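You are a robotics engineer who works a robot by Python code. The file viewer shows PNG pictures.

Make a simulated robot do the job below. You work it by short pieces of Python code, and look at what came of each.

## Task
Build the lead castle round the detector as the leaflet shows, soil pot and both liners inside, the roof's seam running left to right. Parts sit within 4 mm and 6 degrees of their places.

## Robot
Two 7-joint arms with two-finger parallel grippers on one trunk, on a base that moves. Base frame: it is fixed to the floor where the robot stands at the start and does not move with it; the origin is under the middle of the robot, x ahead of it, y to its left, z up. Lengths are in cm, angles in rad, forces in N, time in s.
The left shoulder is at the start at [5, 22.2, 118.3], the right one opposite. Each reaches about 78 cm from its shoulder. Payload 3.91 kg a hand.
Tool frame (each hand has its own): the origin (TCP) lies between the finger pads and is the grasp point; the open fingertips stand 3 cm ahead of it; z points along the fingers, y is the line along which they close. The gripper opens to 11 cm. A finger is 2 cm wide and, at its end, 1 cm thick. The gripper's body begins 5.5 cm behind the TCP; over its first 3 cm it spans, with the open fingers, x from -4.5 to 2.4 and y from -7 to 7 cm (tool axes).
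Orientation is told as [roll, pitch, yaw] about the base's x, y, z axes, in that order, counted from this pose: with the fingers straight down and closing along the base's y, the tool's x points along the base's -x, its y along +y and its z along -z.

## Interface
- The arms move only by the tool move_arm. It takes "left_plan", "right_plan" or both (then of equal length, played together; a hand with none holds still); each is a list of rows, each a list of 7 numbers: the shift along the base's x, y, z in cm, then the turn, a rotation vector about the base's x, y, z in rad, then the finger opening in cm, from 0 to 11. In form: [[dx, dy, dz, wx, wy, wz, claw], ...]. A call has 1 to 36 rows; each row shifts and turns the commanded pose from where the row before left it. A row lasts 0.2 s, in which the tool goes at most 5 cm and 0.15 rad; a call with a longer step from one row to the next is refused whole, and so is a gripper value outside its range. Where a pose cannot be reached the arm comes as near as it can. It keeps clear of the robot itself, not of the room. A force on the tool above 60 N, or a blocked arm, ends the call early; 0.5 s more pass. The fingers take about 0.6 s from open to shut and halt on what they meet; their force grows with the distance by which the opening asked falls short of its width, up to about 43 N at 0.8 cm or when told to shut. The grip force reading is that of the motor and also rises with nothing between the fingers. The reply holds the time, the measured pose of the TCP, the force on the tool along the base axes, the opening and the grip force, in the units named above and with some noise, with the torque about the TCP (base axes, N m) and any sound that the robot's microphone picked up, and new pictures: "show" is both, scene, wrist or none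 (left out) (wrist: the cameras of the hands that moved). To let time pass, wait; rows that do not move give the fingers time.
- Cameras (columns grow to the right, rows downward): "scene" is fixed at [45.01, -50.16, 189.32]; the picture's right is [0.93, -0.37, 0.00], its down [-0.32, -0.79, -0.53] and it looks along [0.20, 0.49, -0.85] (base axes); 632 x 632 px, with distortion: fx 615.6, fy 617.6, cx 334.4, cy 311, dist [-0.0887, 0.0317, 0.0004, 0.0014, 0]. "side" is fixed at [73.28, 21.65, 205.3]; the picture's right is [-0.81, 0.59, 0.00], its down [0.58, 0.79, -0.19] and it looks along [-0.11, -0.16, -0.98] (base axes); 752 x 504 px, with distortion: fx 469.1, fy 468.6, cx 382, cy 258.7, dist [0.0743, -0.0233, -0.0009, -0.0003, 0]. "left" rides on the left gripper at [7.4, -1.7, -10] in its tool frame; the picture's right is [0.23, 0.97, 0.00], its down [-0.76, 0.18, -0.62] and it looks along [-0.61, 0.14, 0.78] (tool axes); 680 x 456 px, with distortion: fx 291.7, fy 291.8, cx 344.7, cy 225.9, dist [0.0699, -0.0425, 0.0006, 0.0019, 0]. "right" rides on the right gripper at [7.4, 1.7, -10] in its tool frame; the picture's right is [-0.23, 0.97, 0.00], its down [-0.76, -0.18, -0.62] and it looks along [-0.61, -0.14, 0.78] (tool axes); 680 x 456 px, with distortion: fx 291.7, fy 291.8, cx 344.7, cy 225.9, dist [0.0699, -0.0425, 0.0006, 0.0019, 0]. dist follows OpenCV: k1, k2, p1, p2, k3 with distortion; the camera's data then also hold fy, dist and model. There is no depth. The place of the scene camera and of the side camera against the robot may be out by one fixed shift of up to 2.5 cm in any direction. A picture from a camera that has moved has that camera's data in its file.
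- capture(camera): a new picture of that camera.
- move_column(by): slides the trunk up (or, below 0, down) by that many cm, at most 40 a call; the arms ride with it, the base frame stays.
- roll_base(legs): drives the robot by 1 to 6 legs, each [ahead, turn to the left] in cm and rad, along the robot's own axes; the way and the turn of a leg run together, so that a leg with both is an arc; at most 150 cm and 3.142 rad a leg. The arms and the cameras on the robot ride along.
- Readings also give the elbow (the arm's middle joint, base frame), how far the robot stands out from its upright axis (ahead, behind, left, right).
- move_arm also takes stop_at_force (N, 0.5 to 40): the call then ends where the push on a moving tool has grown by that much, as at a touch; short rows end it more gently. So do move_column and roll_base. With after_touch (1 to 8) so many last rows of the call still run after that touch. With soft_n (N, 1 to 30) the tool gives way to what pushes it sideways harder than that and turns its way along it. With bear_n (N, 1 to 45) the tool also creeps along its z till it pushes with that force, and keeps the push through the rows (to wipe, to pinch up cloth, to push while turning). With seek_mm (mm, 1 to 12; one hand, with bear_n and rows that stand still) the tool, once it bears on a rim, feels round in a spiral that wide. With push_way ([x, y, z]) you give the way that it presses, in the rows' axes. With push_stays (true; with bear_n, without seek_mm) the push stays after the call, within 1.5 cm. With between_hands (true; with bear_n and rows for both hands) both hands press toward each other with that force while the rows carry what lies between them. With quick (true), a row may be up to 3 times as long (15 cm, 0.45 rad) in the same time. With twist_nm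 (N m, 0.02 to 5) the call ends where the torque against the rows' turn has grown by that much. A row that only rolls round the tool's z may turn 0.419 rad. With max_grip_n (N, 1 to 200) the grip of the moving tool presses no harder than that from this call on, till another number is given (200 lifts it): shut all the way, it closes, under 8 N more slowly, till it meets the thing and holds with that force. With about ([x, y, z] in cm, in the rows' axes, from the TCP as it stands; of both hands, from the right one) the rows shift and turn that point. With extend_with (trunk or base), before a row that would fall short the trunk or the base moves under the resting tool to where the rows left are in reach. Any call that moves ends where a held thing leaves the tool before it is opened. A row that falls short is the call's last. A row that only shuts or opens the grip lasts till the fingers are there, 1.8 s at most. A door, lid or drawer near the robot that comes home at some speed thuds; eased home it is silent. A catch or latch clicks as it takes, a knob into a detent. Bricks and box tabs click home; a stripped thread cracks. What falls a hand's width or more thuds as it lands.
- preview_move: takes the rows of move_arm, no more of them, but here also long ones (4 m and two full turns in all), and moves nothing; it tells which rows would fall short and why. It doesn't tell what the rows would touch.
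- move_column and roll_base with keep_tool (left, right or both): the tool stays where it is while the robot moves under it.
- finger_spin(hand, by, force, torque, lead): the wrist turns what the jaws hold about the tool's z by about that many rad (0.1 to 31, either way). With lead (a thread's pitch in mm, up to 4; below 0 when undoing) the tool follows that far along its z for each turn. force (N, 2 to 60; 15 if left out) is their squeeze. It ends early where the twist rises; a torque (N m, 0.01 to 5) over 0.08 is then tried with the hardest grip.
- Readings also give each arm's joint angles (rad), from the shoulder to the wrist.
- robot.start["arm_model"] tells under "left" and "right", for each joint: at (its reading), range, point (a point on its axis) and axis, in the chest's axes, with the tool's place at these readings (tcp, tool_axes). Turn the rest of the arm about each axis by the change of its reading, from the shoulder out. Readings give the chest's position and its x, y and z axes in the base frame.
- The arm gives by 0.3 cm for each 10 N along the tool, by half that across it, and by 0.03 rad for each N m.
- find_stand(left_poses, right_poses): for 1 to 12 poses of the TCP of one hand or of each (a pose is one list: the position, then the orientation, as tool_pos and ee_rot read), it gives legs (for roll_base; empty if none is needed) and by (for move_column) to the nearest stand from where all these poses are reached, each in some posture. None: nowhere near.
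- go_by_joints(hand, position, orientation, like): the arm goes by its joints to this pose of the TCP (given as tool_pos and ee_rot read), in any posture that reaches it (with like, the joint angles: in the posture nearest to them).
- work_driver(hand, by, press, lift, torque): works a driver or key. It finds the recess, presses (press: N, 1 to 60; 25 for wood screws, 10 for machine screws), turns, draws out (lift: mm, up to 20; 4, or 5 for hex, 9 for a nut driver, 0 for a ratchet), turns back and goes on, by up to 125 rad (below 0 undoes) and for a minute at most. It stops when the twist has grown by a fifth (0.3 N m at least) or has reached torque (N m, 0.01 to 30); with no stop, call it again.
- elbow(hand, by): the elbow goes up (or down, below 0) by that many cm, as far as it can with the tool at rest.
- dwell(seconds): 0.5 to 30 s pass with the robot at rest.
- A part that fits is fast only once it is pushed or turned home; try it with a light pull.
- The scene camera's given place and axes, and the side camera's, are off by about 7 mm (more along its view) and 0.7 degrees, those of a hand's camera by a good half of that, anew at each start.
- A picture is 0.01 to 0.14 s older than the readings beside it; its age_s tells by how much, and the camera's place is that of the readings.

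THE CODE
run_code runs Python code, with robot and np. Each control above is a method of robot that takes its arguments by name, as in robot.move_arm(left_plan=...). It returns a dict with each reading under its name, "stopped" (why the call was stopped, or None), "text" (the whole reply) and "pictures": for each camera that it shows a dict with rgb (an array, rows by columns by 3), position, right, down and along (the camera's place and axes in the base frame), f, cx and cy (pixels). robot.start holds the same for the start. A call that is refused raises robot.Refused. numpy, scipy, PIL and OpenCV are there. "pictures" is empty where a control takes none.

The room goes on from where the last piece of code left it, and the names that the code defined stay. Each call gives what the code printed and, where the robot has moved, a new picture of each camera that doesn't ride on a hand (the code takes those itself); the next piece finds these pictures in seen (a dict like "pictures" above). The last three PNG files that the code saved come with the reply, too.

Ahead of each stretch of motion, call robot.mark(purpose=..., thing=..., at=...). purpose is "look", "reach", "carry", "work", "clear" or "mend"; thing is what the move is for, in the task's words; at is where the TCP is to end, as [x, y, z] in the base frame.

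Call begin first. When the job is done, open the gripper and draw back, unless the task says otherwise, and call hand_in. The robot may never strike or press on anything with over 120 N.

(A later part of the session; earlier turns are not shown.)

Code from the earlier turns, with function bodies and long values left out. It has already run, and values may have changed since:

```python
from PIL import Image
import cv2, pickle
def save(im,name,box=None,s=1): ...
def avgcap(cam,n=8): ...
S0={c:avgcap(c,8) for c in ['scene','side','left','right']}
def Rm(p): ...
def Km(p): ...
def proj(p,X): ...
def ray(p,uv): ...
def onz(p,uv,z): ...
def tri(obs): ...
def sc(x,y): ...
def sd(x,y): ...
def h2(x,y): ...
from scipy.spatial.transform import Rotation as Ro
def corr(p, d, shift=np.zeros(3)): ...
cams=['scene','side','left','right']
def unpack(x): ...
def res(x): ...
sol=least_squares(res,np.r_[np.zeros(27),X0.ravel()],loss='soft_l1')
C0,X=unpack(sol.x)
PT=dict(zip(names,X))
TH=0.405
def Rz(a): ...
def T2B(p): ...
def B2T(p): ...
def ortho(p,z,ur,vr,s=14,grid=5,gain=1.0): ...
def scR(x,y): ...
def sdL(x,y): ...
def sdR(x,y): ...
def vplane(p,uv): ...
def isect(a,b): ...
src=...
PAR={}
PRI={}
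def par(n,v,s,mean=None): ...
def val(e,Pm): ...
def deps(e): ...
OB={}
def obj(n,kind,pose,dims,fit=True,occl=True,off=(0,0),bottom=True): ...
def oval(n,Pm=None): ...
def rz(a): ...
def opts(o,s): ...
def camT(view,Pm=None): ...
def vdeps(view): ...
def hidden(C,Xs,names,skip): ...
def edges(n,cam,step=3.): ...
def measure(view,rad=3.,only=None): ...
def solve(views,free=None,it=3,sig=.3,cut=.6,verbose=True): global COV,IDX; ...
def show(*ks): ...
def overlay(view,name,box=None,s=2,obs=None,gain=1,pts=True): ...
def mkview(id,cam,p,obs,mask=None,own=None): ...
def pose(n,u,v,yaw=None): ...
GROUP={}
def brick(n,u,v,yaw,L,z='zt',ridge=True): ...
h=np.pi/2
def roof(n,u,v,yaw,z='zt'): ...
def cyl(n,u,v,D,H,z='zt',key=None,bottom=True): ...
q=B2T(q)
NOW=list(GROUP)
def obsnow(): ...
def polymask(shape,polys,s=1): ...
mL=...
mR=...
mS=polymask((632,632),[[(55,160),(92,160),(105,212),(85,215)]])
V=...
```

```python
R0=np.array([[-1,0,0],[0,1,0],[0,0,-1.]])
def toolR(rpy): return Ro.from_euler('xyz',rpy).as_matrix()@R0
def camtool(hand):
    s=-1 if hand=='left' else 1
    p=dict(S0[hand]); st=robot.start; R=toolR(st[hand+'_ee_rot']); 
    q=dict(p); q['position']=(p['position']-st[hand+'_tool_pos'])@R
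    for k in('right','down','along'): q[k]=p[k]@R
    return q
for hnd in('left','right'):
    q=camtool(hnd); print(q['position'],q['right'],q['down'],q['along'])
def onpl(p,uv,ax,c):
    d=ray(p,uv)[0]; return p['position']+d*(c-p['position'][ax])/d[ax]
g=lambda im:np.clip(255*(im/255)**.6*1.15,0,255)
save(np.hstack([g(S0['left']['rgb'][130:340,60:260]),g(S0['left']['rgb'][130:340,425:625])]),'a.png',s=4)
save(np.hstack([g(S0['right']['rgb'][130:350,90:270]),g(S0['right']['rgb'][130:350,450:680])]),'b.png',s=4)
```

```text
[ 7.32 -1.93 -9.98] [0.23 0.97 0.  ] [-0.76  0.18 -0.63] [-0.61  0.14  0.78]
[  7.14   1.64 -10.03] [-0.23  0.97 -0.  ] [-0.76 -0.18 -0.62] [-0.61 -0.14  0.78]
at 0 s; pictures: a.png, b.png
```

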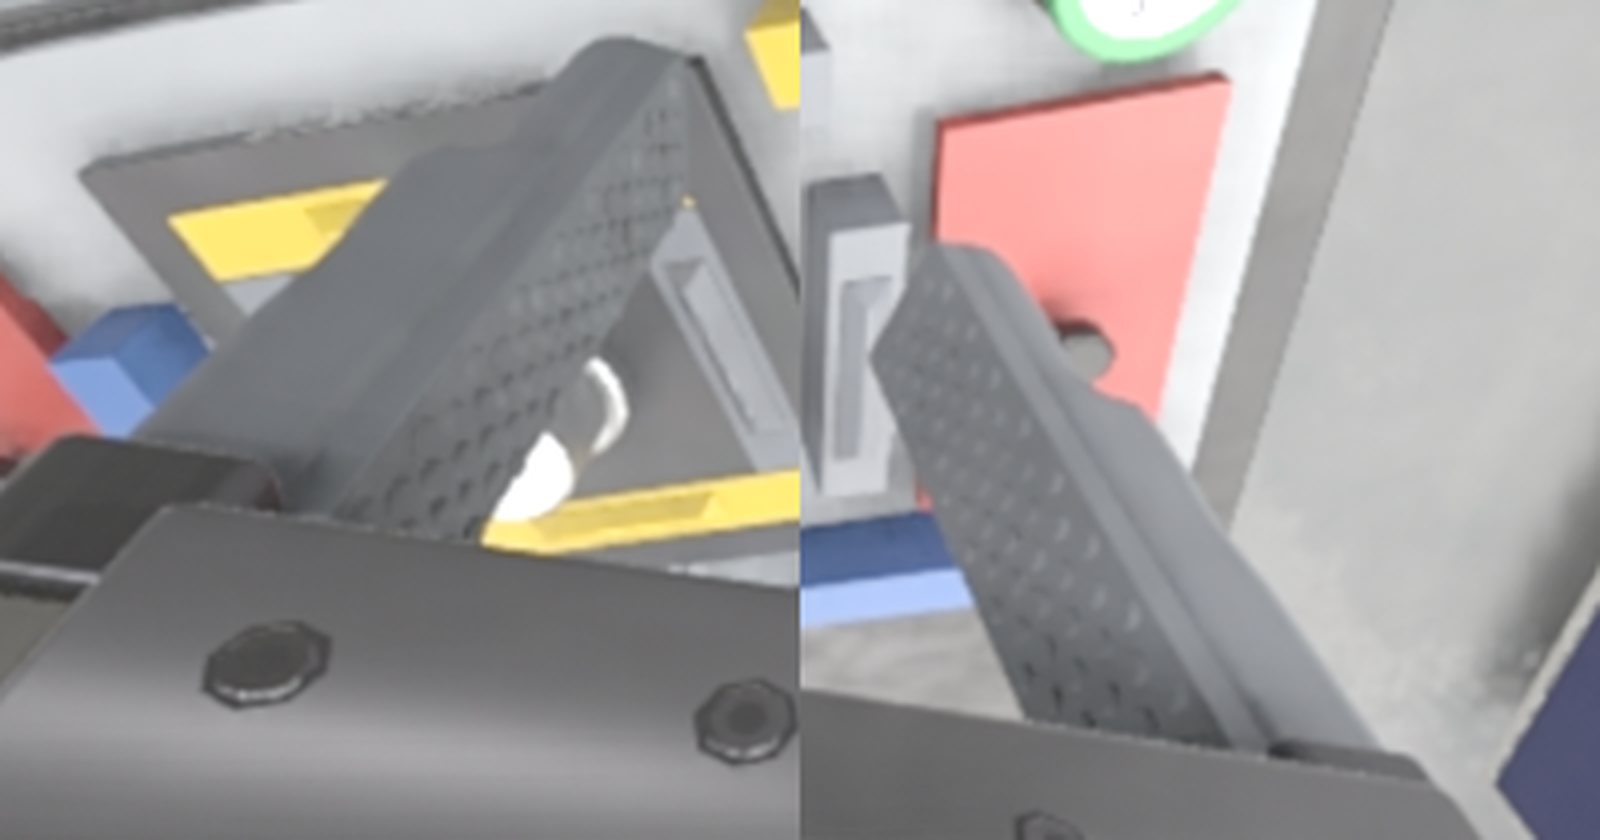

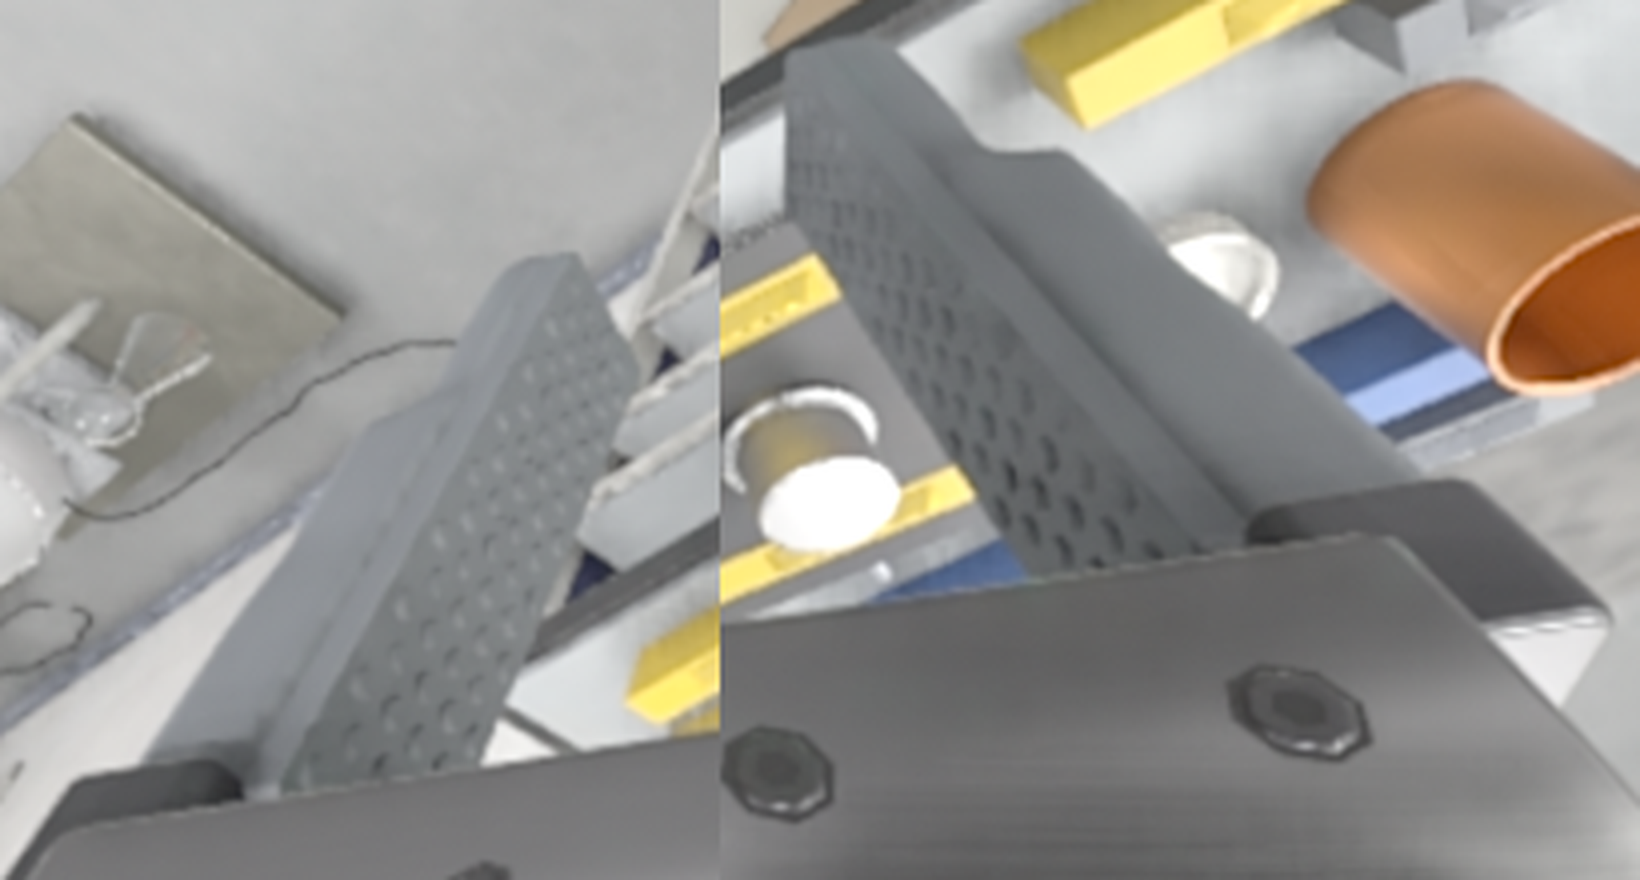

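```python
for c in('left','right'):
    for i in range(3):
        p=robot.capture(camera=c)['pictures'][c]; print(c,p['position'],p['right']*100,p['along']*100,p['age_s'])
q=camtool('left')
A=lambda x,y:np.array([60+x/4-.5,130+y/4-.5]); B=lambda x,y:np.array([425+(x-800)/4-.5,130+y/4-.5])
print('L -y finger inner',[onpl(q,A(*p),1,-5.5) for p in[(686,55),(684,205),(483,535),(335,515)]])
print('L +y finger inner',[onpl(q,B(*p),1,5.5) for p in[(940,243),(870,358),(1028,718),(1232,742)]])
print('L -y outer',[onpl(q,A(*p),0,1.0) for p in[(686,55),(600,42),(505,145),(420,155),(320,265),(135,435),(65,437),(0,500)]])
print('L +y outer',[onpl(q,B(*p),0,1.0) for p in[(940,243),(1000,255),(1085,385),(1140,408),(1225,535),(1380,748)]])
q=camtool('right')
A=lambda x,y:np.array([90+x/4-.5,130+y/4-.5]); B=lambda x,y:np.array([450+(x-720)/4-.5,130+y/4-.5])
print('R -y finger inner',[onpl(q,A(*p),1,-5.5) for p in[(578,252),(643,372),(482,765),(280,792)]])
print('R +y finger inner',[onpl(q,B(*p),1,5.5) for p in[(785,55),(785,210),(1028,575),(1205,548)]])
print('R -y outer',[onpl(q,A(*p),0,1.0) for p in[(578,252),(510,267),(432,395),(370,425),(300,545),(135,765)]])
print('R +y outer',[onpl(q,B(*p),0,1.0) for p in[(785,55),(880,40),(985,150),(1060,150),(1180,270),(1425,478)]])
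```

```text
left [ 27.48  28.1  125.68] [-22.97  97.32  -0.18] [ 60.75  14.2  -78.15] 0.042
left [ 27.48  28.1  125.68] [-22.97  97.32  -0.18] [ 60.75  14.2  -78.15] 0.042
left [ 27.48  28.1  125.68] [-22.97  97.32  -0.18] [ 60.75  14.2  -78.15] 0.042
right [ 20.53  -0.72 131.18] [22.78 97.37  0.14] [ 60.58 -14.06 -78.31] 0.04
right [ 20.53  -0.72 131.18] [22.78 97.37  0.14] [ 60.58 -14.06 -78.31] 0.04
right [ 20.53  -0.72 131.18] [22.78 97.37  0.14] [ 60.58 -14.06 -78.31] 0.04
L -y finger inner [array([ 1.24, -5.5 ,  2.  ]), array([-0.52, -5.5 ,  1.84]), array([-0.55, -5.5 , -3.34]), array([ 1.27, -5.5 , -4.88])]
L +y finger inner [array([0.92, 5.5 , 2.81]), array([-1.04,  5.5 ,  2.91]), array([-1.01,  5.5 , -2.92]), array([ 0.93,  5.5 , -4.47])]
L -y outer [array([ 1.  , -5.64,  2.48]), array([ 1.  , -6.5 ,  2.35]), array([ 1.  , -6.51, -0.05]), array([ 1.  , -7.04, -0.49]), array([ 1.  , -6.96, -2.25]), array([ 1.  , -7.03, -4.25]), array([ 1.  , -7.37, -4.36]), array([ 1.  , -7.36, -4.92])]
L +y outer [array([1.  , 5.41, 2.65]), array([1.  , 6.22, 2.66]), array([1.  , 6.23, 0.05]), array([ 1.  ,  6.76, -0.19]), array([ 1.  ,  6.72, -2.06]), array([ 1.  ,  6.8 , -4.35])]
R -y finger inner [array([ 0.8 , -5.5 ,  2.47]), array([-1.11, -5.5 ,  2.43]), array([-1.16, -5.5 , -3.53]), array([ 0.74, -5.5 , -4.98])]
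R +y finger inner [array([1.  , 5.5 , 2.04]), array([-0.83,  5.5 ,  1.88]), array([-0.76,  5.5 , -3.78]), array([ 1.15,  5.5 , -5.27])]
R -y outer [array([ 1.  , -5.27,  2.07]), array([ 1.  , -6.15,  2.04]), array([ 1.  , -6.1 , -0.43]), array([ 1.  , -6.65, -0.77]), array([ 1.  , -6.52, -2.48]), array([ 1.  , -6.69, -4.72])]
R +y outer [array([1.  , 5.5 , 2.05]), array([1.  , 6.4 , 1.92]), array([ 1.  ,  6.38, -0.53]), array([ 1.  ,  6.87, -0.76]), array([ 1.  ,  6.81, -2.62]), array([ 1.  ,  6.91, -4.88])]
at 0 s; pictures: none, as the robot has not moved
```

```python
AM=robot.start['arm_model']
def fk(hand,q):
    m=AM[hand]; R=np.eye(3); t=np.zeros(3); pts=[];axs=[]
    for i in range(7):
        a=np.array(m['axis'][i]);a=a/np.linalg.norm(a);p=np.array(m['point'][i])
        pts.append(R@p+t);axs.append(R@a)
        Ri=Ro.from_rotvec(a*(q[i]-m['at'][i])).as_matrix()
        t=R@(p-Ri@p)+t; R=R@Ri
    return R@np.array(m['tcp'])+t,R@np.array(m['tool_axes']).T,np.array(pts),np.array(axs)
def ik(hand,p,Rt,q0,it=60):
    q=np.array(q0,float); rg=np.array(AM[hand]['range'])
    for _ in range(it):
        x,R,P_,A_=fk(hand,q); e=np.r_[(p-x)/30,Ro.from_matrix(Rt@R.T).as_rotvec()]
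        if np.abs(e).max()<1e-4: break
        J=np.vstack([np.cross(A_,x-P_).T/30,A_.T]); d=J.T@np.linalg.solve(J@J.T+1e-3*np.eye(6),e)
        q=np.clip(q+d*min(1,.3/np.abs(d).max()),rg[:,0],rg[:,1])
    return q,np.abs(e).max()
def follow(hand,q,p1,yaw1,yaw0,n=12):
    p0=fk(hand,q)[0]
    for s in np.linspace(0,1,n+1)[1:]:
        q,e=ik(hand,p0+(p1-p0)*s,rz(yaw0+(yaw1-yaw0)*s)@R0,q)
    return q,e
def uv(n): return np.array([PAR[n+'u'],PAR[n+'v']])
st=np.array([-39,5.,118.3])
for hand,L in(('left',[('ho',uv('ho'),94,-h),('ho',uv('ho'),94,h),('c',(0,0),100,-h),('pot',uv('pot'),94.5,0),('c',(0,0),108,0),('cu',uv('cu'),99,0),('c',(0,0),112,0),('Y1',uv('Y1'),95,-h),('Y1',uv('Y1'),108,-h),('Y1',uv('Y1'),95,h),('back',(7,0),108,-h),('back',(7,0),108,h),('BL2',uv('BL2'),95,-h),('R1',uv('R1'),95,0)]),
              ('right',[('sn',uv('sn'),99,0),('c',(0,0),112,0),('G4',uv('G4'),95,0),('Y2',uv('Y2'),95,h),('Y2',uv('Y2'),95,-h),('Y4',uv('Y4'),95,h),('left',(0,7),108,0),('BS1',uv('BS1'),95,h),('front',(-7,0),108,h)])):
    for nm,p,z,yw in L:
        q,e=follow(hand,AM[hand]['at'],np.array([p[0],p[1],z])-st,yw,0)
        print(hand,nm,round(yw,1),q,'err %.3f'%e,'elbow',(fk(hand,q)[2][3]+st).round(0))
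```

```text
left ho -1.6 [-1.15  2.57  0.97  1.85  1.78 -1.06 -0.32] err 0.115 elbow [-10.  42. 128.]
left ho 1.6 [-1.15  2.57  0.97  1.85  1.78 -1.06  2.82] err 0.115 elbow [-10.  42. 128.]
left c -1.6 [-1.15  2.57  1.27  1.78  1.83 -1.25 -0.03] err 0.462 elbow [-10.  42. 128.]
left pot 0 [-0.31  1.47  0.18  2.18  1.42 -1.52  0.59] err 0.000 elbow [-33.  57. 115.]
left c 0 [-1.15  2.57  1.44  1.72  1.93 -1.45  1.5 ] err 0.457 elbow [-10.  42. 129.]
left cu 0 [-0.88  2.57  0.66  1.93  2.02 -0.98  0.95] err 0.000 elbow [-13.  42. 133.]
left c 0 [-1.15  2.57  1.52  1.67  1.97 -1.55  1.49] err 0.469 elbow [-10.  42. 129.]
left Y1 -1.6 [-0.95  2.47  0.71  2.41  1.59 -0.94 -0.05] err 0.000 elbow [-14.  45. 131.]
left Y1 -1.6 [-0.63  2.34  0.94  2.37  2.1  -1.25 -0.3 ] err 0.000 elbow [-20.  48. 135.]
left Y1 1.6 [-0.85  2.57  0.59  2.41  1.64 -0.8   3.  ] err 0.077 elbow [-14.  42. 134.]
left back -1.6 [-1.15  2.57  1.39  1.49  1.94 -1.46 -0.27] err 0.585 elbow [-10.  42. 129.]
left back 1.6 [-1.15  2.57  1.39  1.49  1.94 -1.46  2.87] err 0.585 elbow [-10.  42. 129.]
left BL2 -1.6 [-1.15  2.57  0.52  1.1   2.33 -1.07 -1.41] err 0.045 elbow [-10.  43. 127.]
left R1 0 [-0.92  2.19  0.5   1.68  1.92 -1.05  0.44] err 0.000 elbow [-19.  51. 128.]
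right sn 0 [ 1.3   1.1  -1.17  1.27 -1.73  1.69 -3.  ] err 0.000 elbow [-19. -43. 115.]
right c 0 [ 1.62  0.37 -1.2   1.77 -1.45  1.94 -1.71] err 0.000 elbow [ -6. -26. 120.]
right G4 0 [ 1.39  1.17 -1.45  1.03 -1.61  1.5  -3.  ] err 0.286 elbow [-21. -44. 116.]
right Y2 1.6 [ 0.54  1.78 -0.82  2.22 -1.59  1.25 -3.  ] err 1.186 elbow [-35. -47. 123.]
right Y2 -1.6 [ 1.14  1.72 -1.34  2.22 -1.64  1.37 -1.06] err 0.000 elbow [-36. -47. 120.]
right Y4 1.6 [ 1.53  0.77 -1.65  1.3  -1.57  1.46 -3.  ] err 1.182 elbow [-11. -37. 117.]
right left 0 [ 1.59  0.17 -1.31  1.65 -1.53  1.84 -1.66] err 0.000 elbow [ -4. -20. 119.]
right BS1 1.6 [ 1.52  0.11 -1.64  1.01 -1.57  1.48 -3.  ] err 0.813 elbow [ -4. -19. 117.]
right front 1.6 [ 1.41  0.36 -1.1   2.08 -1.5   2.01 -3.  ] err 0.015 elbow [ -6. -26. 115.]
at 0 s; pictures: none, as the robot has not moved
```

```python
def prev_rel(hand,seq,st):
    p=np.array(robot.start[hand+'_tool_pos']); y=0; rows=[]
    for (u,v,z,yw) in seq:
        q=np.array([u-st[0],v-st[1],z]); rows.append(list(q-p)+[0,0,yw-y,8]); p=q;y=yw
    r=robot.preview_move(**{hand+'_plan':rows}); print(hand,r['text']); return r
for st in([-39,5],[-39,0]):
    r=prev_rel('left',[(3,14.6,105,-h),(3,14.6,94,-h),(3,14.6,103,-h),(0,0,103,-h),(0,0,98,-h),(0,0,104,-h),(-8,42,104,0),(-8,42,95,0),(0,0,105,0),(2,24,108,0),(0,0,112,0),(7,0,108,-h),(16,39,105,-h),(16,39,95,-h)],st)
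    r=prev_rel('right',[(9,-41,106,-h),(9,-41,99,-h),(0,0,112,-h),(7,-50,105,-np.pi),(7,-50,95,-np.pi),(0,-7,105,-np.pi),(-11,-35,105,-h),(-11,-35,95,-h),(7,0,105,-h),(14,-24,95,-h),(0,7,105,-np.pi)],st)
print(r.keys())
```

```text
left left hand would fall short: row 1, 2, 3, 4, 5, 6, 7, 9, 10, 11, 12, 13, 14 (row 1: joint 1, 2 at its end (1 is at the shoulder); short by 1.9 cm and 0.105 rad; another posture of the arm reaches the last pose; with extend_with the robot looks for a place from which the rows are in reach)
right every row is in reach
left left hand would fall short: row 2, 4, 5, 6, 7, 9, 10, 11, 12, 13 (row 2: joint 1, 2 at its end (1 is at the shoulder); short by 1.9 cm and 0.0 rad; another posture of the arm reaches the last pose; with extend_with the robot looks for a place from which the rows are in reach)
right every row is in reach
dict_keys(['stopped', 'text', 'every row is in reach', 'pictures'])
at 0 s; pictures: scene, side
```

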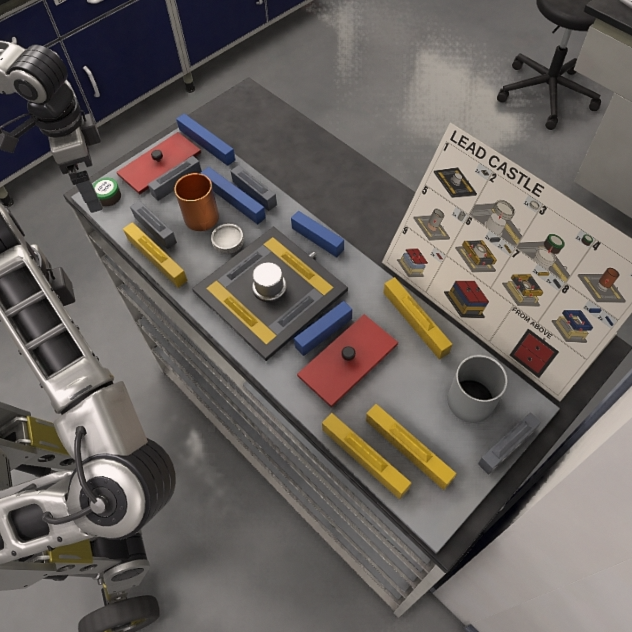

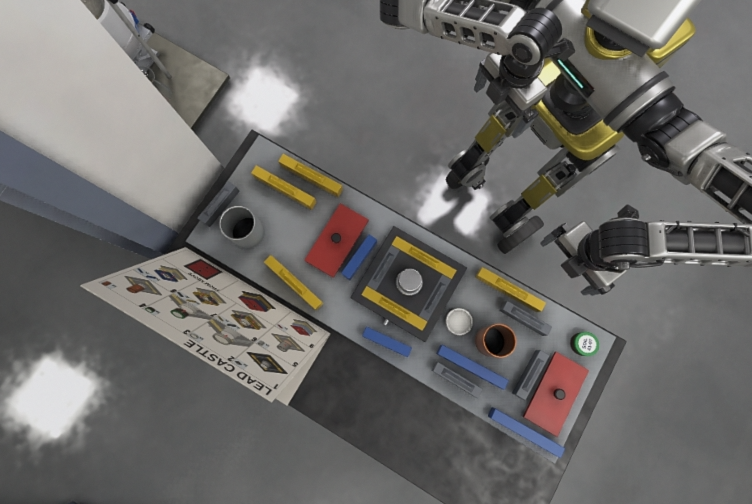

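```python
st=np.array([-39,4.8,118.3])
qn,e=ik('left',np.array([2.8,14.6,104])-st,rz(-h)@R0,[1.2,.8,-1.2,1.7,1.6,-1.6,-.5],200); print(qn,e,fk('left',qn)[2][3]+st)
for nm,p,z,yw in [('ho',uv('ho'),94,-h),('c',(0,0),100,-h),('pot',uv('pot'),94.5,0),('pot',uv('pot'),94.5,-.5),('c',(0,0),108,0),('cu',uv('cu'),99,0),('c',(0,0),112,0),('Y1',uv('Y1'),95,-h),('Y1',uv('Y1'),108,-h),('back',(7,0),108,-h),('front',(-7,0),110,-h),('BL2',uv('BL2'),95,-h),('R1',uv('R1'),95,0),('G3',uv('G3'),95,0),('left',(0,7),104,0)]:
    q,e=follow('left',qn,np.array([p[0],p[1],z])-st,yw,-h)
    print(nm,round(yw,1),q,'err %.3f'%e,'elbow',(fk('left',q)[2][3]+st).round(0))
q0=np.array(AM['left']['at'])
for s in np.linspace(0,1,9):
    x,R,P_,_=fk('left',q0+(qn-q0)*s); print((x+st),R[:,2],P_[3]+st)
```

```text
[ 1.44  0.53 -1.26  1.82  1.52 -1.84 -0.31] 1.500636456176115e-05 [ -7.53  40.5  115.52]
ho -1.6 [ 1.27  0.57 -1.38  1.84  1.33 -1.66 -0.34] err 0.000 elbow [ -9.  41. 111.]
c -1.6 [ 1.41  0.1  -1.37  1.61  1.42 -1.76 -0.09] err 0.000 elbow [ -5.  28. 114.]
pot 0 [ 1.08  1.59 -1.26  2.18  1.47 -1.41  0.6 ] err 0.000 elbow [-33.  57. 118.]
pot -0.5 [ 1.08  1.59 -1.27  2.18  1.47 -1.41  0.1 ] err 0.000 elbow [-33.  57. 118.]
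c 0 [ 1.55  0.07 -1.26  1.57  1.55 -1.88  1.49] err 0.000 elbow [ -4.  27. 118.]
cu 0 [ 1.29  0.82 -1.23  1.93  1.43 -1.76  1.07] err 0.000 elbow [-13.  47. 113.]
c 0 [ 1.64  0.05 -1.23  1.52  1.62 -1.92  1.49] err 0.000 elbow [ -4.  27. 121.]
Y1 -1.6 [ 1.18  0.94 -1.35  2.42  1.35 -1.68 -0.13] err 0.000 elbow [-16.  50. 111.]
Y1 -1.6 [ 1.47  0.87 -1.09  2.37  1.83 -1.9  -0.04] err 0.000 elbow [-13.  49. 117.]
back -1.6 [ 1.59  0.01 -1.29  1.25  1.5  -1.84 -0.34] err 0.000 elbow [ -4.  25. 119.]
front -1.6 [ 1.59  0.07 -1.23  1.79  1.67 -1.9   0.18] err 0.000 elbow [ -4.  27. 120.]
BL2 -1.6 [ 1.34  0.76 -1.3   1.09  1.37 -1.6  -1.27] err 0.000 elbow [-12.  46. 114.]
R1 0 [ 1.19  1.17 -1.22  1.68  1.42 -1.58  0.49] err 0.000 elbow [-21.  54. 114.]
G3 0 [ 1.19  1.06 -1.23  1.8   1.39 -1.62  0.71] err 0.000 elbow [-19.  52. 113.]
left 0 [ 1.44  0.31 -1.26  1.79  1.5  -1.86  1.45] err 0.000 elbow [ -5.  34. 115.]
[ -4.08  34.76 115.63] [ 0.  0. -1.] [-27.57  51.55 134.02]
[ -4.75  40.3  114.27] [ 0.04 -0.09 -0.99] [-31.3   54.57 129.43]
[ -5.11  42.88 111.09] [ 0.06 -0.21 -0.98] [-32.77  56.34 123.67]
[ -4.35  42.2  107.25] [ 0.04 -0.32 -0.95] [-31.69  56.76 117.82]
[ -2.54  38.59 104.03] [-0.01 -0.4  -0.92] [-28.27  55.81 112.96]
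[ -0.35  32.9  102.24] [-0.07 -0.42 -0.91] [-23.16  53.55 109.99]
[  1.41  26.27 101.96] [-0.12 -0.35 -0.93] [-17.29  50.1  109.45]
[  2.39  19.86 102.72] [-0.1  -0.21 -0.97] [-11.75  45.67 111.42]
[  2.8  14.6 104. ] [ 0.  0. -1.] [ -7.53  40.5  115.52]
at 0 s; pictures: none, as the robot has not moved
```

```python
def rd(r):
    global LAST
    LAST=r
    print('t',r['t'],'stopped:',r['stopped'],'| base',r['robot x, y, heading'],'chest',r['chest position'])
    for hd in('left','right'):
        e=r[hd+'_ee_rot']
        print(' ',hd[0],B2T(r[hd+'_tool_pos']),'rpy',np.round([e[0],e[1],e[2]-TH],3).tolist(),'F',r[hd+'_ft_force'],'T',r[hd+'_torque'],'w',r[hd+'_grip_width'],r[hd+'_grasp_force'],'el',B2T(r[hd+'_elbow']).round(0),'q',np.round(r[hd+'_joint angles'],2).tolist())
robot.mark(purpose='reach',thing='pot holder for the detector',at=T2B([-4,34.8,115.7]).round(1).tolist())
r=robot.roll_base(legs=[[12,0],[9,0.405]])
print(r['text']); rd(r)
```

```text
t: 5.2
left_tool_pos: [44.81, 36.52, 115.65]
left_ee_rot: [0.0, -0.002, 0.198]
left_ft_force: [0.2, 0.7, -1.0]
left_torque: [-0.01, 0.04, 0.0]
left_grip_width: 11.0
left_grasp_force: 0.1
left_joint angles: [-0.291, 2.136, 0.597, 2.004, 2.162, -1.553, 0.679]
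left_elbow: [18.54, 48.51, 133.97]
right_tool_pos: [44.01, 3.31, 121.25]
right_ee_rot: [0.0, 0.0, 0.196]
right_ft_force: [-0.3, 0.8, -0.2]
right_torque: [0.04, 0.02, -0.02]
right_grip_width: 10.99
right_grasp_force: 0.1
right_joint angles: [1.84, 0.239, -1.044, 1.902, -1.089, 2.011, -1.299]
right_elbow: [54.03, -20.5, 127.03]
trunk travel left (down, up): [-42.5, 5.7]
robot x, y, heading: [15.87, 0.2, 0.196]
stands out: [39.7, 29.3, 54.2, 33.8]
chest position: [16.25, 0.42, 118.2]
chest axes: [[0.981, 0.1941, 0.0], [-0.1941, 0.981, 0.0], [0.0, 0.0, 1.0]]
stops so far: 1
stopped in leg 2: the robot was blocked (the scanner: something stands in the base's way); the commanded pose is now the measured one
t 5.2 stopped: stopped in leg 2: the robot was blocked (the scanner: something stands in the base's way); the commanded pose is now the measured one | base [15.87, 0.2, 0.196] chest [16.25, 0.42, 118.2]
  l [ -3.01  27.26 115.65] rpy [0.0, -0.002, -0.207] F [0.2, 0.7, -1.0] T [-0.01, 0.04, 0.0] w 11.0 0.1 el [-22.  49. 134.] q [-0.29, 2.14, 0.6, 2.0, 2.16, -1.55, 0.68]
  r [-16.83  -2.95 121.25] rpy [0.0, 0.0, -0.209] F [-0.3, 0.8, -0.2] T [0.04, 0.02, -0.02] w 10.99 0.1 el [-17. -29. 127.] q [1.84, 0.24, -1.04, 1.9, -1.09, 2.01, -1.3]
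at 5 s; pictures: scene, side
```

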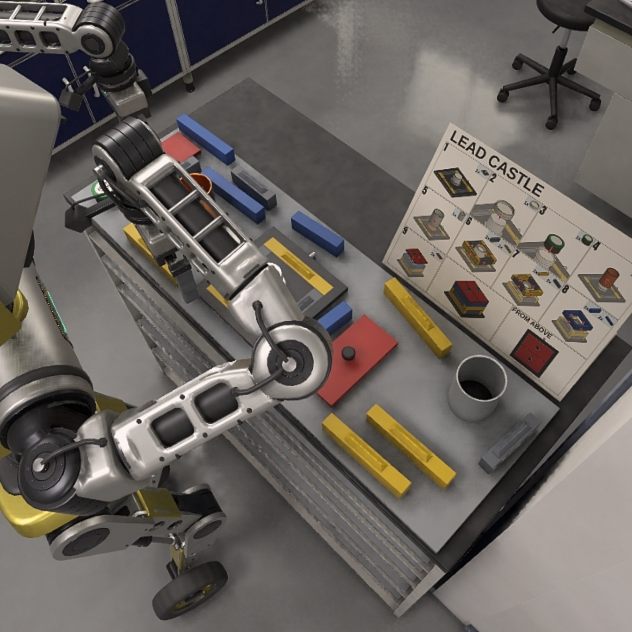

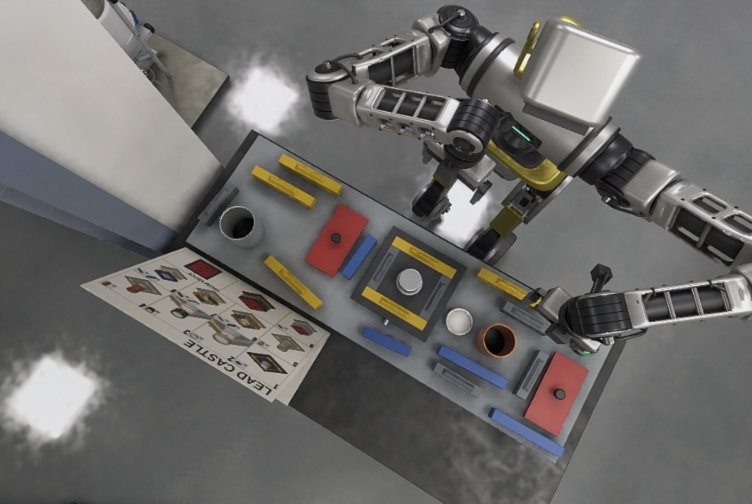

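```python
def cap(c):
    p=dict(robot.capture(camera=c)['pictures'][c]); p['rgb']=p['rgb'].astype(float); return p
def relcam(p,r,hand):
    R=toolR(r[hand+'_ee_rot']); return (p['position']-r[hand+'_tool_pos'])@R
for c,m in(('left',mL),('right',mR)):
    p=cap(c); print(relcam(p,r,c)); V.append(mkview(c[0]+'1',c,p,obsnow(),m))
r=robot.roll_base(legs=[[0,0.209]]); rd(r)
for c,m in(('left',mL),('right',mR)):
    p=cap(c); print(relcam(p,r,c)); V.append(mkview(c[0]+'2',c,p,obsnow(),m))
overlay(V[-2],'a.png',s=2,pts=False);overlay(V[-1],'b.png',s=2,pts=False)
```

```text
[  7.42  -1.69 -10.06]
[ 7.31  1.79 -9.94]
t 6.5 stopped: None | base [16.12, 0.44, 0.409] chest [16.28, 0.39, 118.2]
  l [ -8.65  35.15 115.63] rpy [0.001, 0.001, 0.002] F [0.2, -0.3, 0.1] T [0.02, -0.02, 0.01] w 11.0 0.2 el [-32.  52. 134.] q [-0.29, 2.14, 0.6, 2.0, 2.16, -1.55, 0.68]
  r [-15.58   3.01 121.16] rpy [0.001, 0.0, 0.001] F [0.0, 0.0, -0.2] T [0.04, 0.01, 0.01] w 10.99 0.1 el [-10. -22. 127.] q [1.84, 0.24, -1.04, 1.9, -1.09, 2.01, -1.3]
[  7.33  -1.72 -10.02]
[  7.38   1.76 -10.08]
at 6 s; pictures: scene, side, a.png, b.png
```

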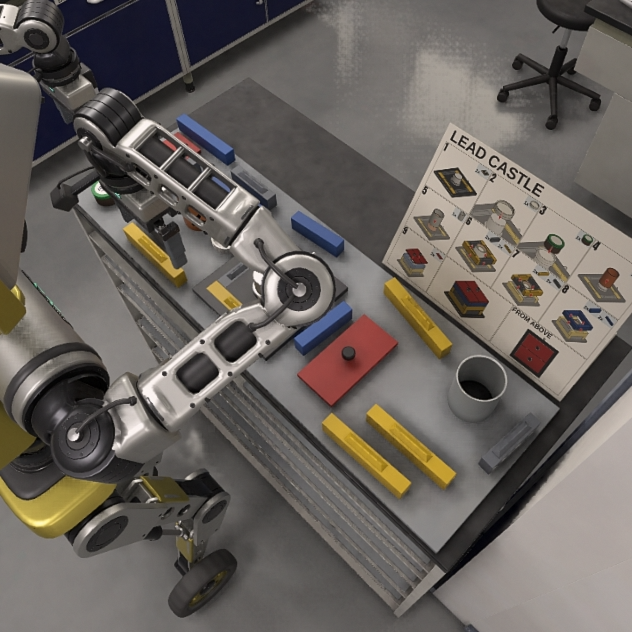

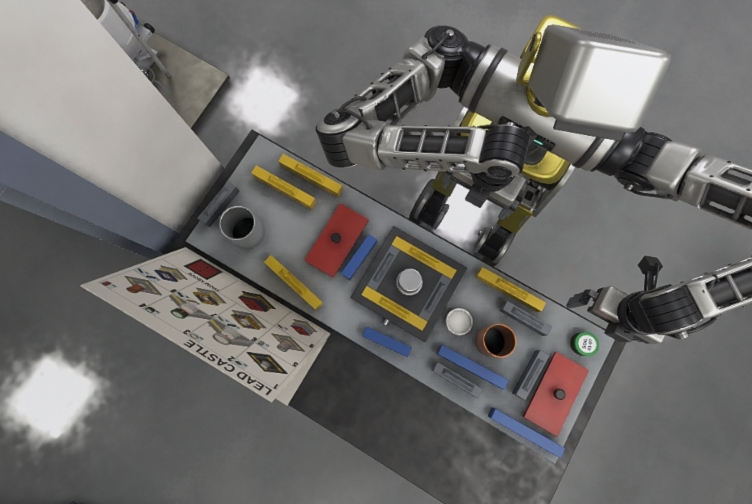

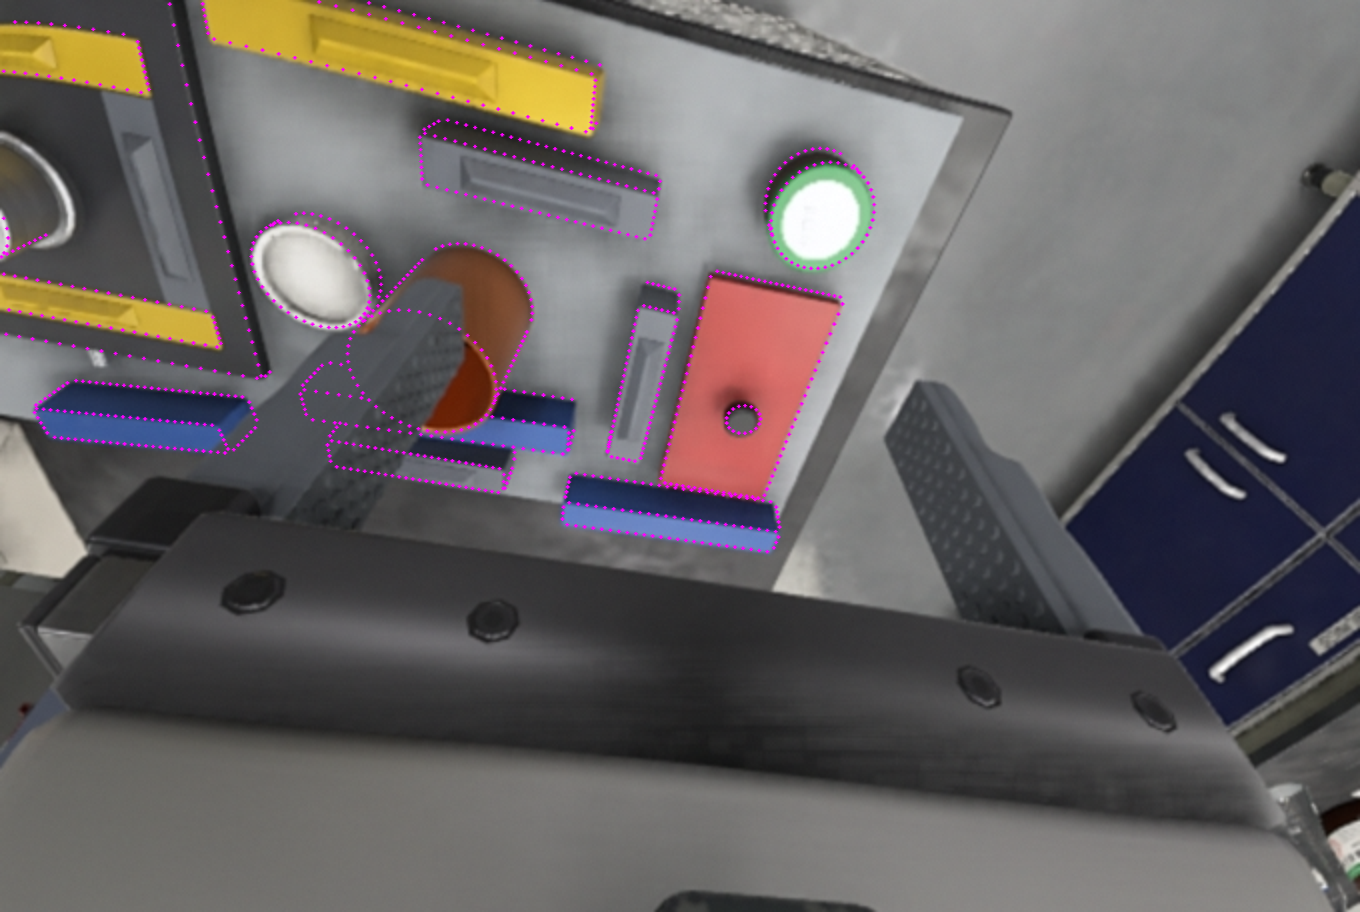

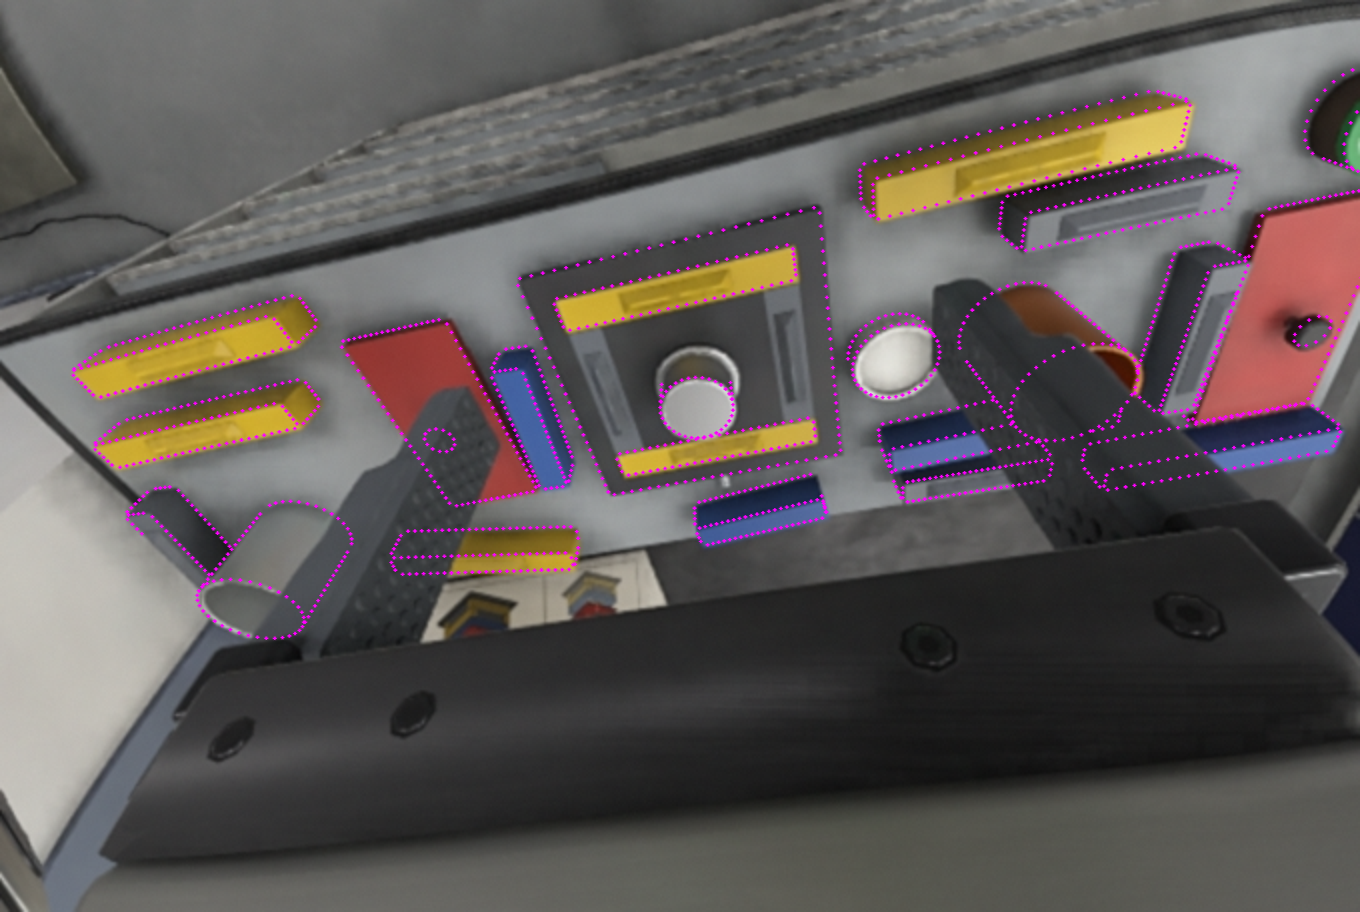

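```python
_edges=edges
def edges(n,cam,step=3.):
    ob=OB[n]
    if ob['kind']!='segs': return _edges(n,cam,step)
    E=[]
    for a,b in ob['segs']:
        a=np.array(a,float);b=np.array(b,float);t=np.linspace(0,1,10)[:,None]; E.append((a+(b-a)*t,np.tile((b-a)*1e-3,(10,1))))
    return E
def nomcam(hand):
    s=-1 if hand=='left' else 1
    al=np.array([-.6065,-s*.1413,.7824]); rt=np.array([-s*.2275,.9738,0]); rt-=al*(al@rt); al/=np.linalg.norm(al); rt/=np.linalg.norm(rt)
    return np.array([7.38,s*1.72,-10.02]),np.array([rt,np.cross(al,rt),al])
def toolpic(hand,p,pos,Rt):
    c,Rc=nomcam(hand); q=dict(p); q['position']=pos+Rt@c
    q['right'],q['down'],q['along']=Rc@Rt.T; return q
for v in V[2:]:
    print(v['id'],Rm(v['p'])[2,2],Rm(v['p'])[0,2])
par('fw',1.95,.1);par('ftip',2.5,.4);par('fop',11,.04)
# fake place: tool at T(0,0,300) yaw 0
obj('fing','segs',[0,0,{'1':300,'ftip':-1},0],['fw','fop',1],occl=False)
OB['fing']['segs']=sum([[([.5,s*.5,.4],[.5,s*.5,4.5]),([-.3,s*.5,0],[.3,s*.5,0]),([-.5,s*.515,0],[-.5,s*.54,0])] for s in(1,-1)],[])
FV=[]
for v in V[2:]:
    hd=v['cam']; f=mkview('f'+v['id'],hd,toolpic(hd,v['p'],T2B([0,0,300]),Rz(TH)@R0),['fing'],own=False); f['sg']=2.5; FV.append(f)
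for k in PRI:
    if k[0] in 'lr' and k[1].isdigit() and k[-1] in '012' and '_' in k: PRI[k]=(0,.07)
# start from the hand-picked finger estimates
def refit(rads=(3,2,1.5),vs=None,**kw):
    for rad in rads:
        for v in (vs or V): measure(v,rad)
        solve(V+FV,**kw)
refit()
show('zt','zp','Pu','Pv','Pa',*[f'left{i}' for i in range(6)],*[f'right{i}' for i in range(6)])
save(np.vstack([overlay(FV[2],None,(150,120,550,330),3.5,gain=1.5),overlay(FV[3],None,(150,120,550,330),3.5,gain=1.5)]),'a.png')
```

```text
l0 -0.7815178310035271 -0.00176888501273841
r0 -0.7830973425130179 0.001420278716027505
l1 -0.7816803296911067 -0.00023258319110464317
r1 -0.7818390482978579 0.0004383095414379767
l2 -0.7814770294950947 -0.001039837265208049
r2 -0.7821082578850365 0.0027866638396427572
med resid {'l2': 0.2, 'r2': 0.19, 'fl0': 0.0, 'fr0': 0.0, 'fl1': 0.0, 'fr1': 0.0, 'fl2': 0.0, 'fr2': 0.0}
med resid {'l2': 0.19, 'r2': 0.16, 'fl0': 0.0, 'fr0': 0.0, 'fl1': 0.0, 'fr1': 0.0, 'fl2': 0.0, 'fr2': 0.0}
med resid {'l2': 0.19, 'r2': 0.15, 'fl0': 0.0, 'fr0': 0.0, 'fl1': 0.0, 'fr1': 0.0, 'fl2': 0.0, 'fr2': 0.0}
zt=90.462±0.28  zp=91.774±0.27  Pu=0.425±0.19  Pv=0.004±0.17  Pa=0.001±0.00  left0=0.200±0.12  left1=0.064±0.14  left2=-0.276±0.22  left3=-0.001±0.00  left4=-0.002±0.00  left5=0.005±0.00  right0=-0.149±0.15  right1=-0.157±0.15  right2=-0.008±0.22  right3=-0.001±0.00  right4=0.005±0.00  right5=0.000±0.00
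at 6 s; pictures: a.png
```

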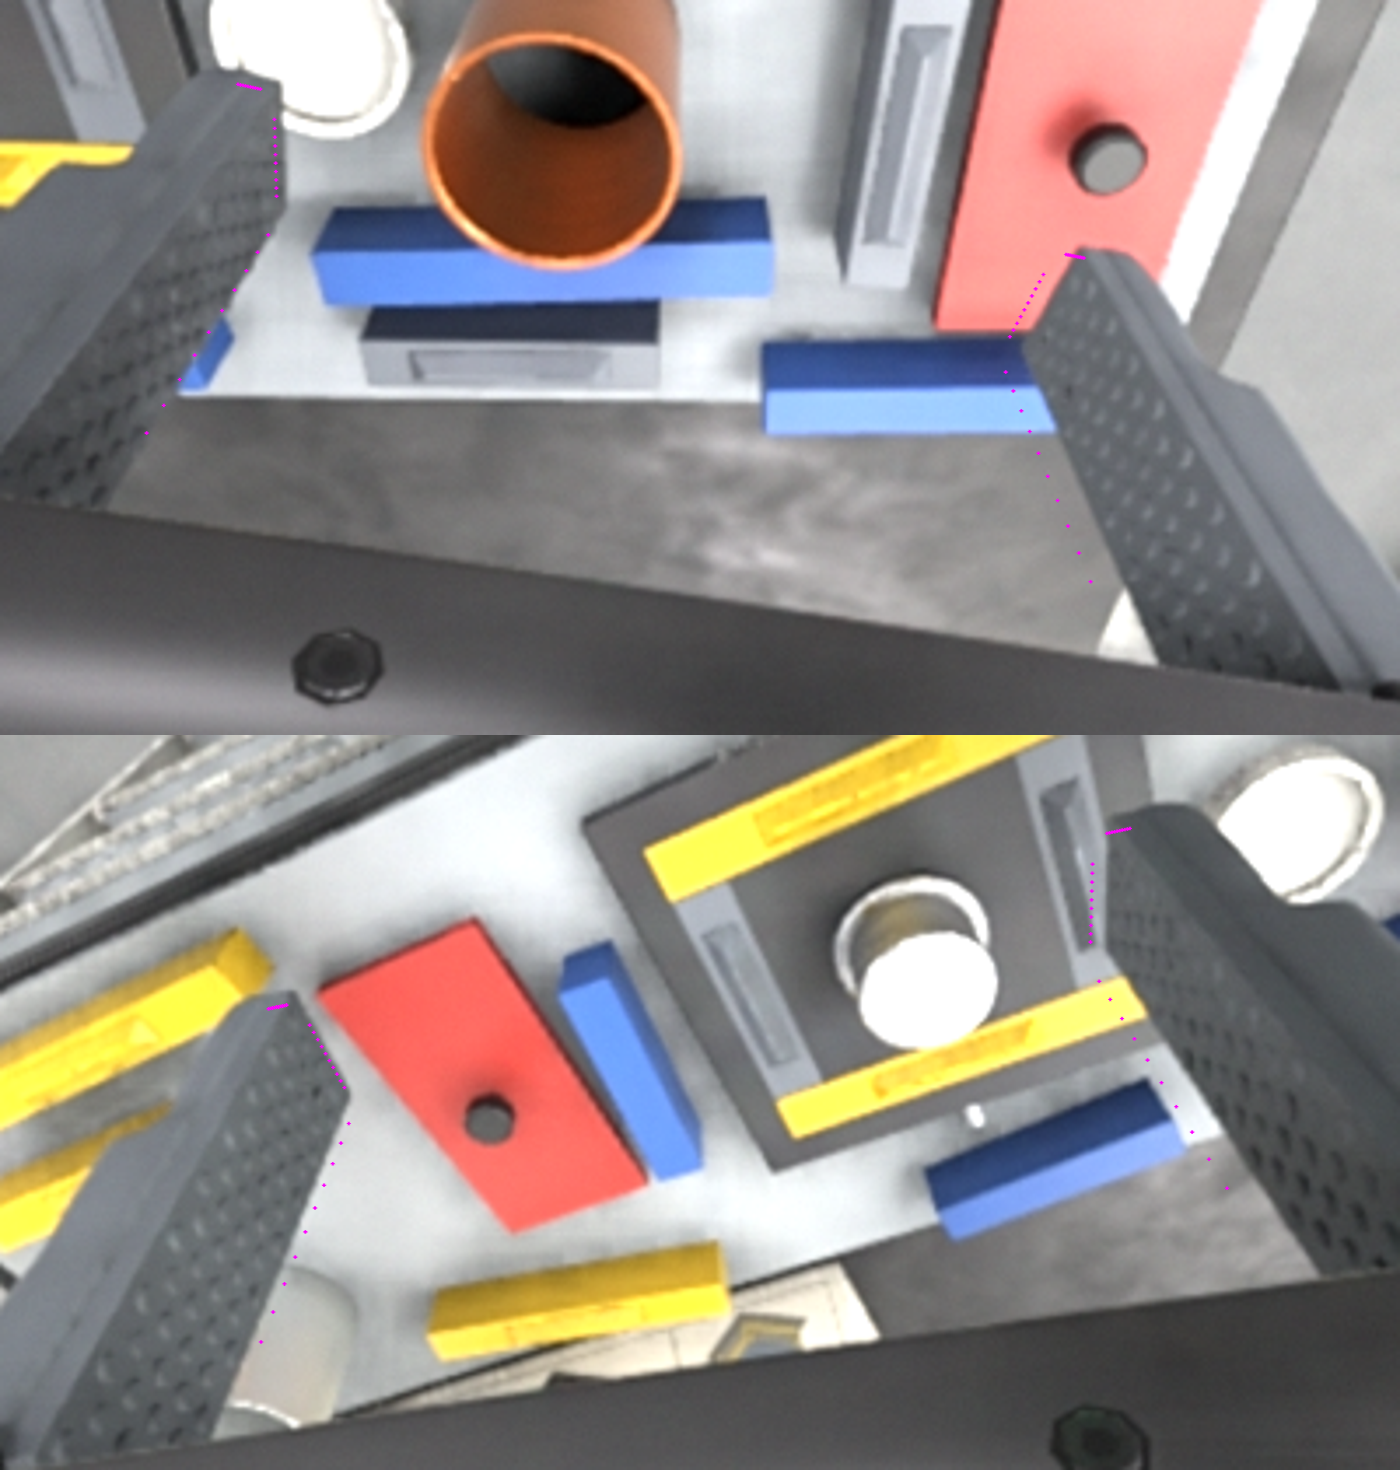

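```python
for rad,cut in((10,3),(6,1.5),(3,.6),(2,.6)):
    for f in FV: measure(f,rad)
    solve(V+FV,cut=cut,verbose=False)
for f in FV: f['sg']=1.6
refit((2,1.5))
for f in FV: measure(f,2)
solve(V+FV)
show('zt','zp','Pu','Pv','Pa','fw','ftip','fop',*[f'left{i}' for i in range(6)],*[f'right{i}' for i in range(6)])
show('W','H','Ll','Ls','RL','RW','RH','PL','ML','MW','kD','kz','dD','dH','hoD','hoH','cuD','cuH','snD','snH','potD','potH')
for v in V[2:]: print(v['id'],[round(PAR[f"{v['id']}_{i}"]*(1 if i<3 else 1000),2) for i in range(6)])
save(np.vstack([overlay(FV[2],None,(150,120,550,330),3.5,gain=1.5),overlay(FV[3],None,(150,120,550,330),3.5,gain=1.5)]),'a.png')
save(V[4]['p']['rgb'],'b.png',(170,60,370,200),7)
```

```text
med resid {'l2': 0.19, 'r2': 0.15, 'fl0': 0.15, 'fr0': 0.11, 'fl1': 0.13, 'fr1': 0.09, 'fl2': 0.19, 'fr2': 0.15}
med resid {'l2': 0.19, 'r2': 0.15, 'fl0': 0.15, 'fr0': 0.12, 'fl1': 0.13, 'fr1': 0.09, 'fl2': 0.18, 'fr2': 0.15}
med resid {'l2': 0.19, 'r2': 0.15, 'fl0': 0.16, 'fr0': 0.12, 'fl1': 0.13, 'fr1': 0.08, 'fl2': 0.19, 'fr2': 0.15}
zt=90.338±0.20  zp=91.648±0.20  Pu=0.671±0.06  Pv=-0.200±0.05  Pa=0.001±0.00  fw=1.923±0.01  ftip=2.519±0.18  fop=11.013±0.04  left0=-0.039±0.02  left1=0.156±0.11  left2=-0.012±0.14  left3=-0.002±0.00  left4=-0.002±0.00  left5=0.005±0.00  right0=-0.212±0.02  right1=0.016±0.11  right2=0.312±0.14  right3=-0.001±0.00  right4=0.005±0.00  right5=0.001±0.00
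W=2.372±0.01  H=3.383±0.01  Ll=16.910±0.03  Ls=11.701±0.02  RL=17.253±0.04  RW=8.354±0.02  RH=1.354±0.02  PL=20.925±0.04  ML=17.043±0.03  MW=2.534±0.01  kD=2.288±0.02  kz=3.608±0.02  dD=5.301±0.02  dH=4.468±0.03  hoD=6.337±0.02  hoH=1.633±0.03  cuD=7.261±0.02  cuH=9.115±0.03  snD=8.148±0.03  snH=9.075±0.04  potD=5.401±0.02  potH=3.039±0.03
l0 [np.float64(0.09), np.float64(0.08), np.float64(0.07), np.float64(-0.1), np.float64(-0.01), np.float64(1.22)]
r0 [np.float64(0.04), np.float64(0.02), np.float64(-0.02), np.float64(-0.77), np.float64(0.68), np.float64(-0.39)]
l1 [np.float64(-0.01), np.float64(-0.06), np.float64(-0.03), np.float64(-0.46), np.float64(-1.23), np.float64(-0.16)]
r1 [np.float64(0.04), np.float64(-0.04), np.float64(-0.03), np.float64(0.07), np.float64(0.65), np.float64(1.1)]
l2 [np.float64(-0.0), np.float64(0.01), np.float64(-0.04), np.float64(0.5), np.float64(1.37), np.float64(-0.07)]
r2 [np.float64(-0.13), np.float64(-0.04), np.float64(0.02), np.float64(0.6), np.float64(-0.89), np.float64(-1.58)]
at 6 s; pictures: a.png, b.png
```

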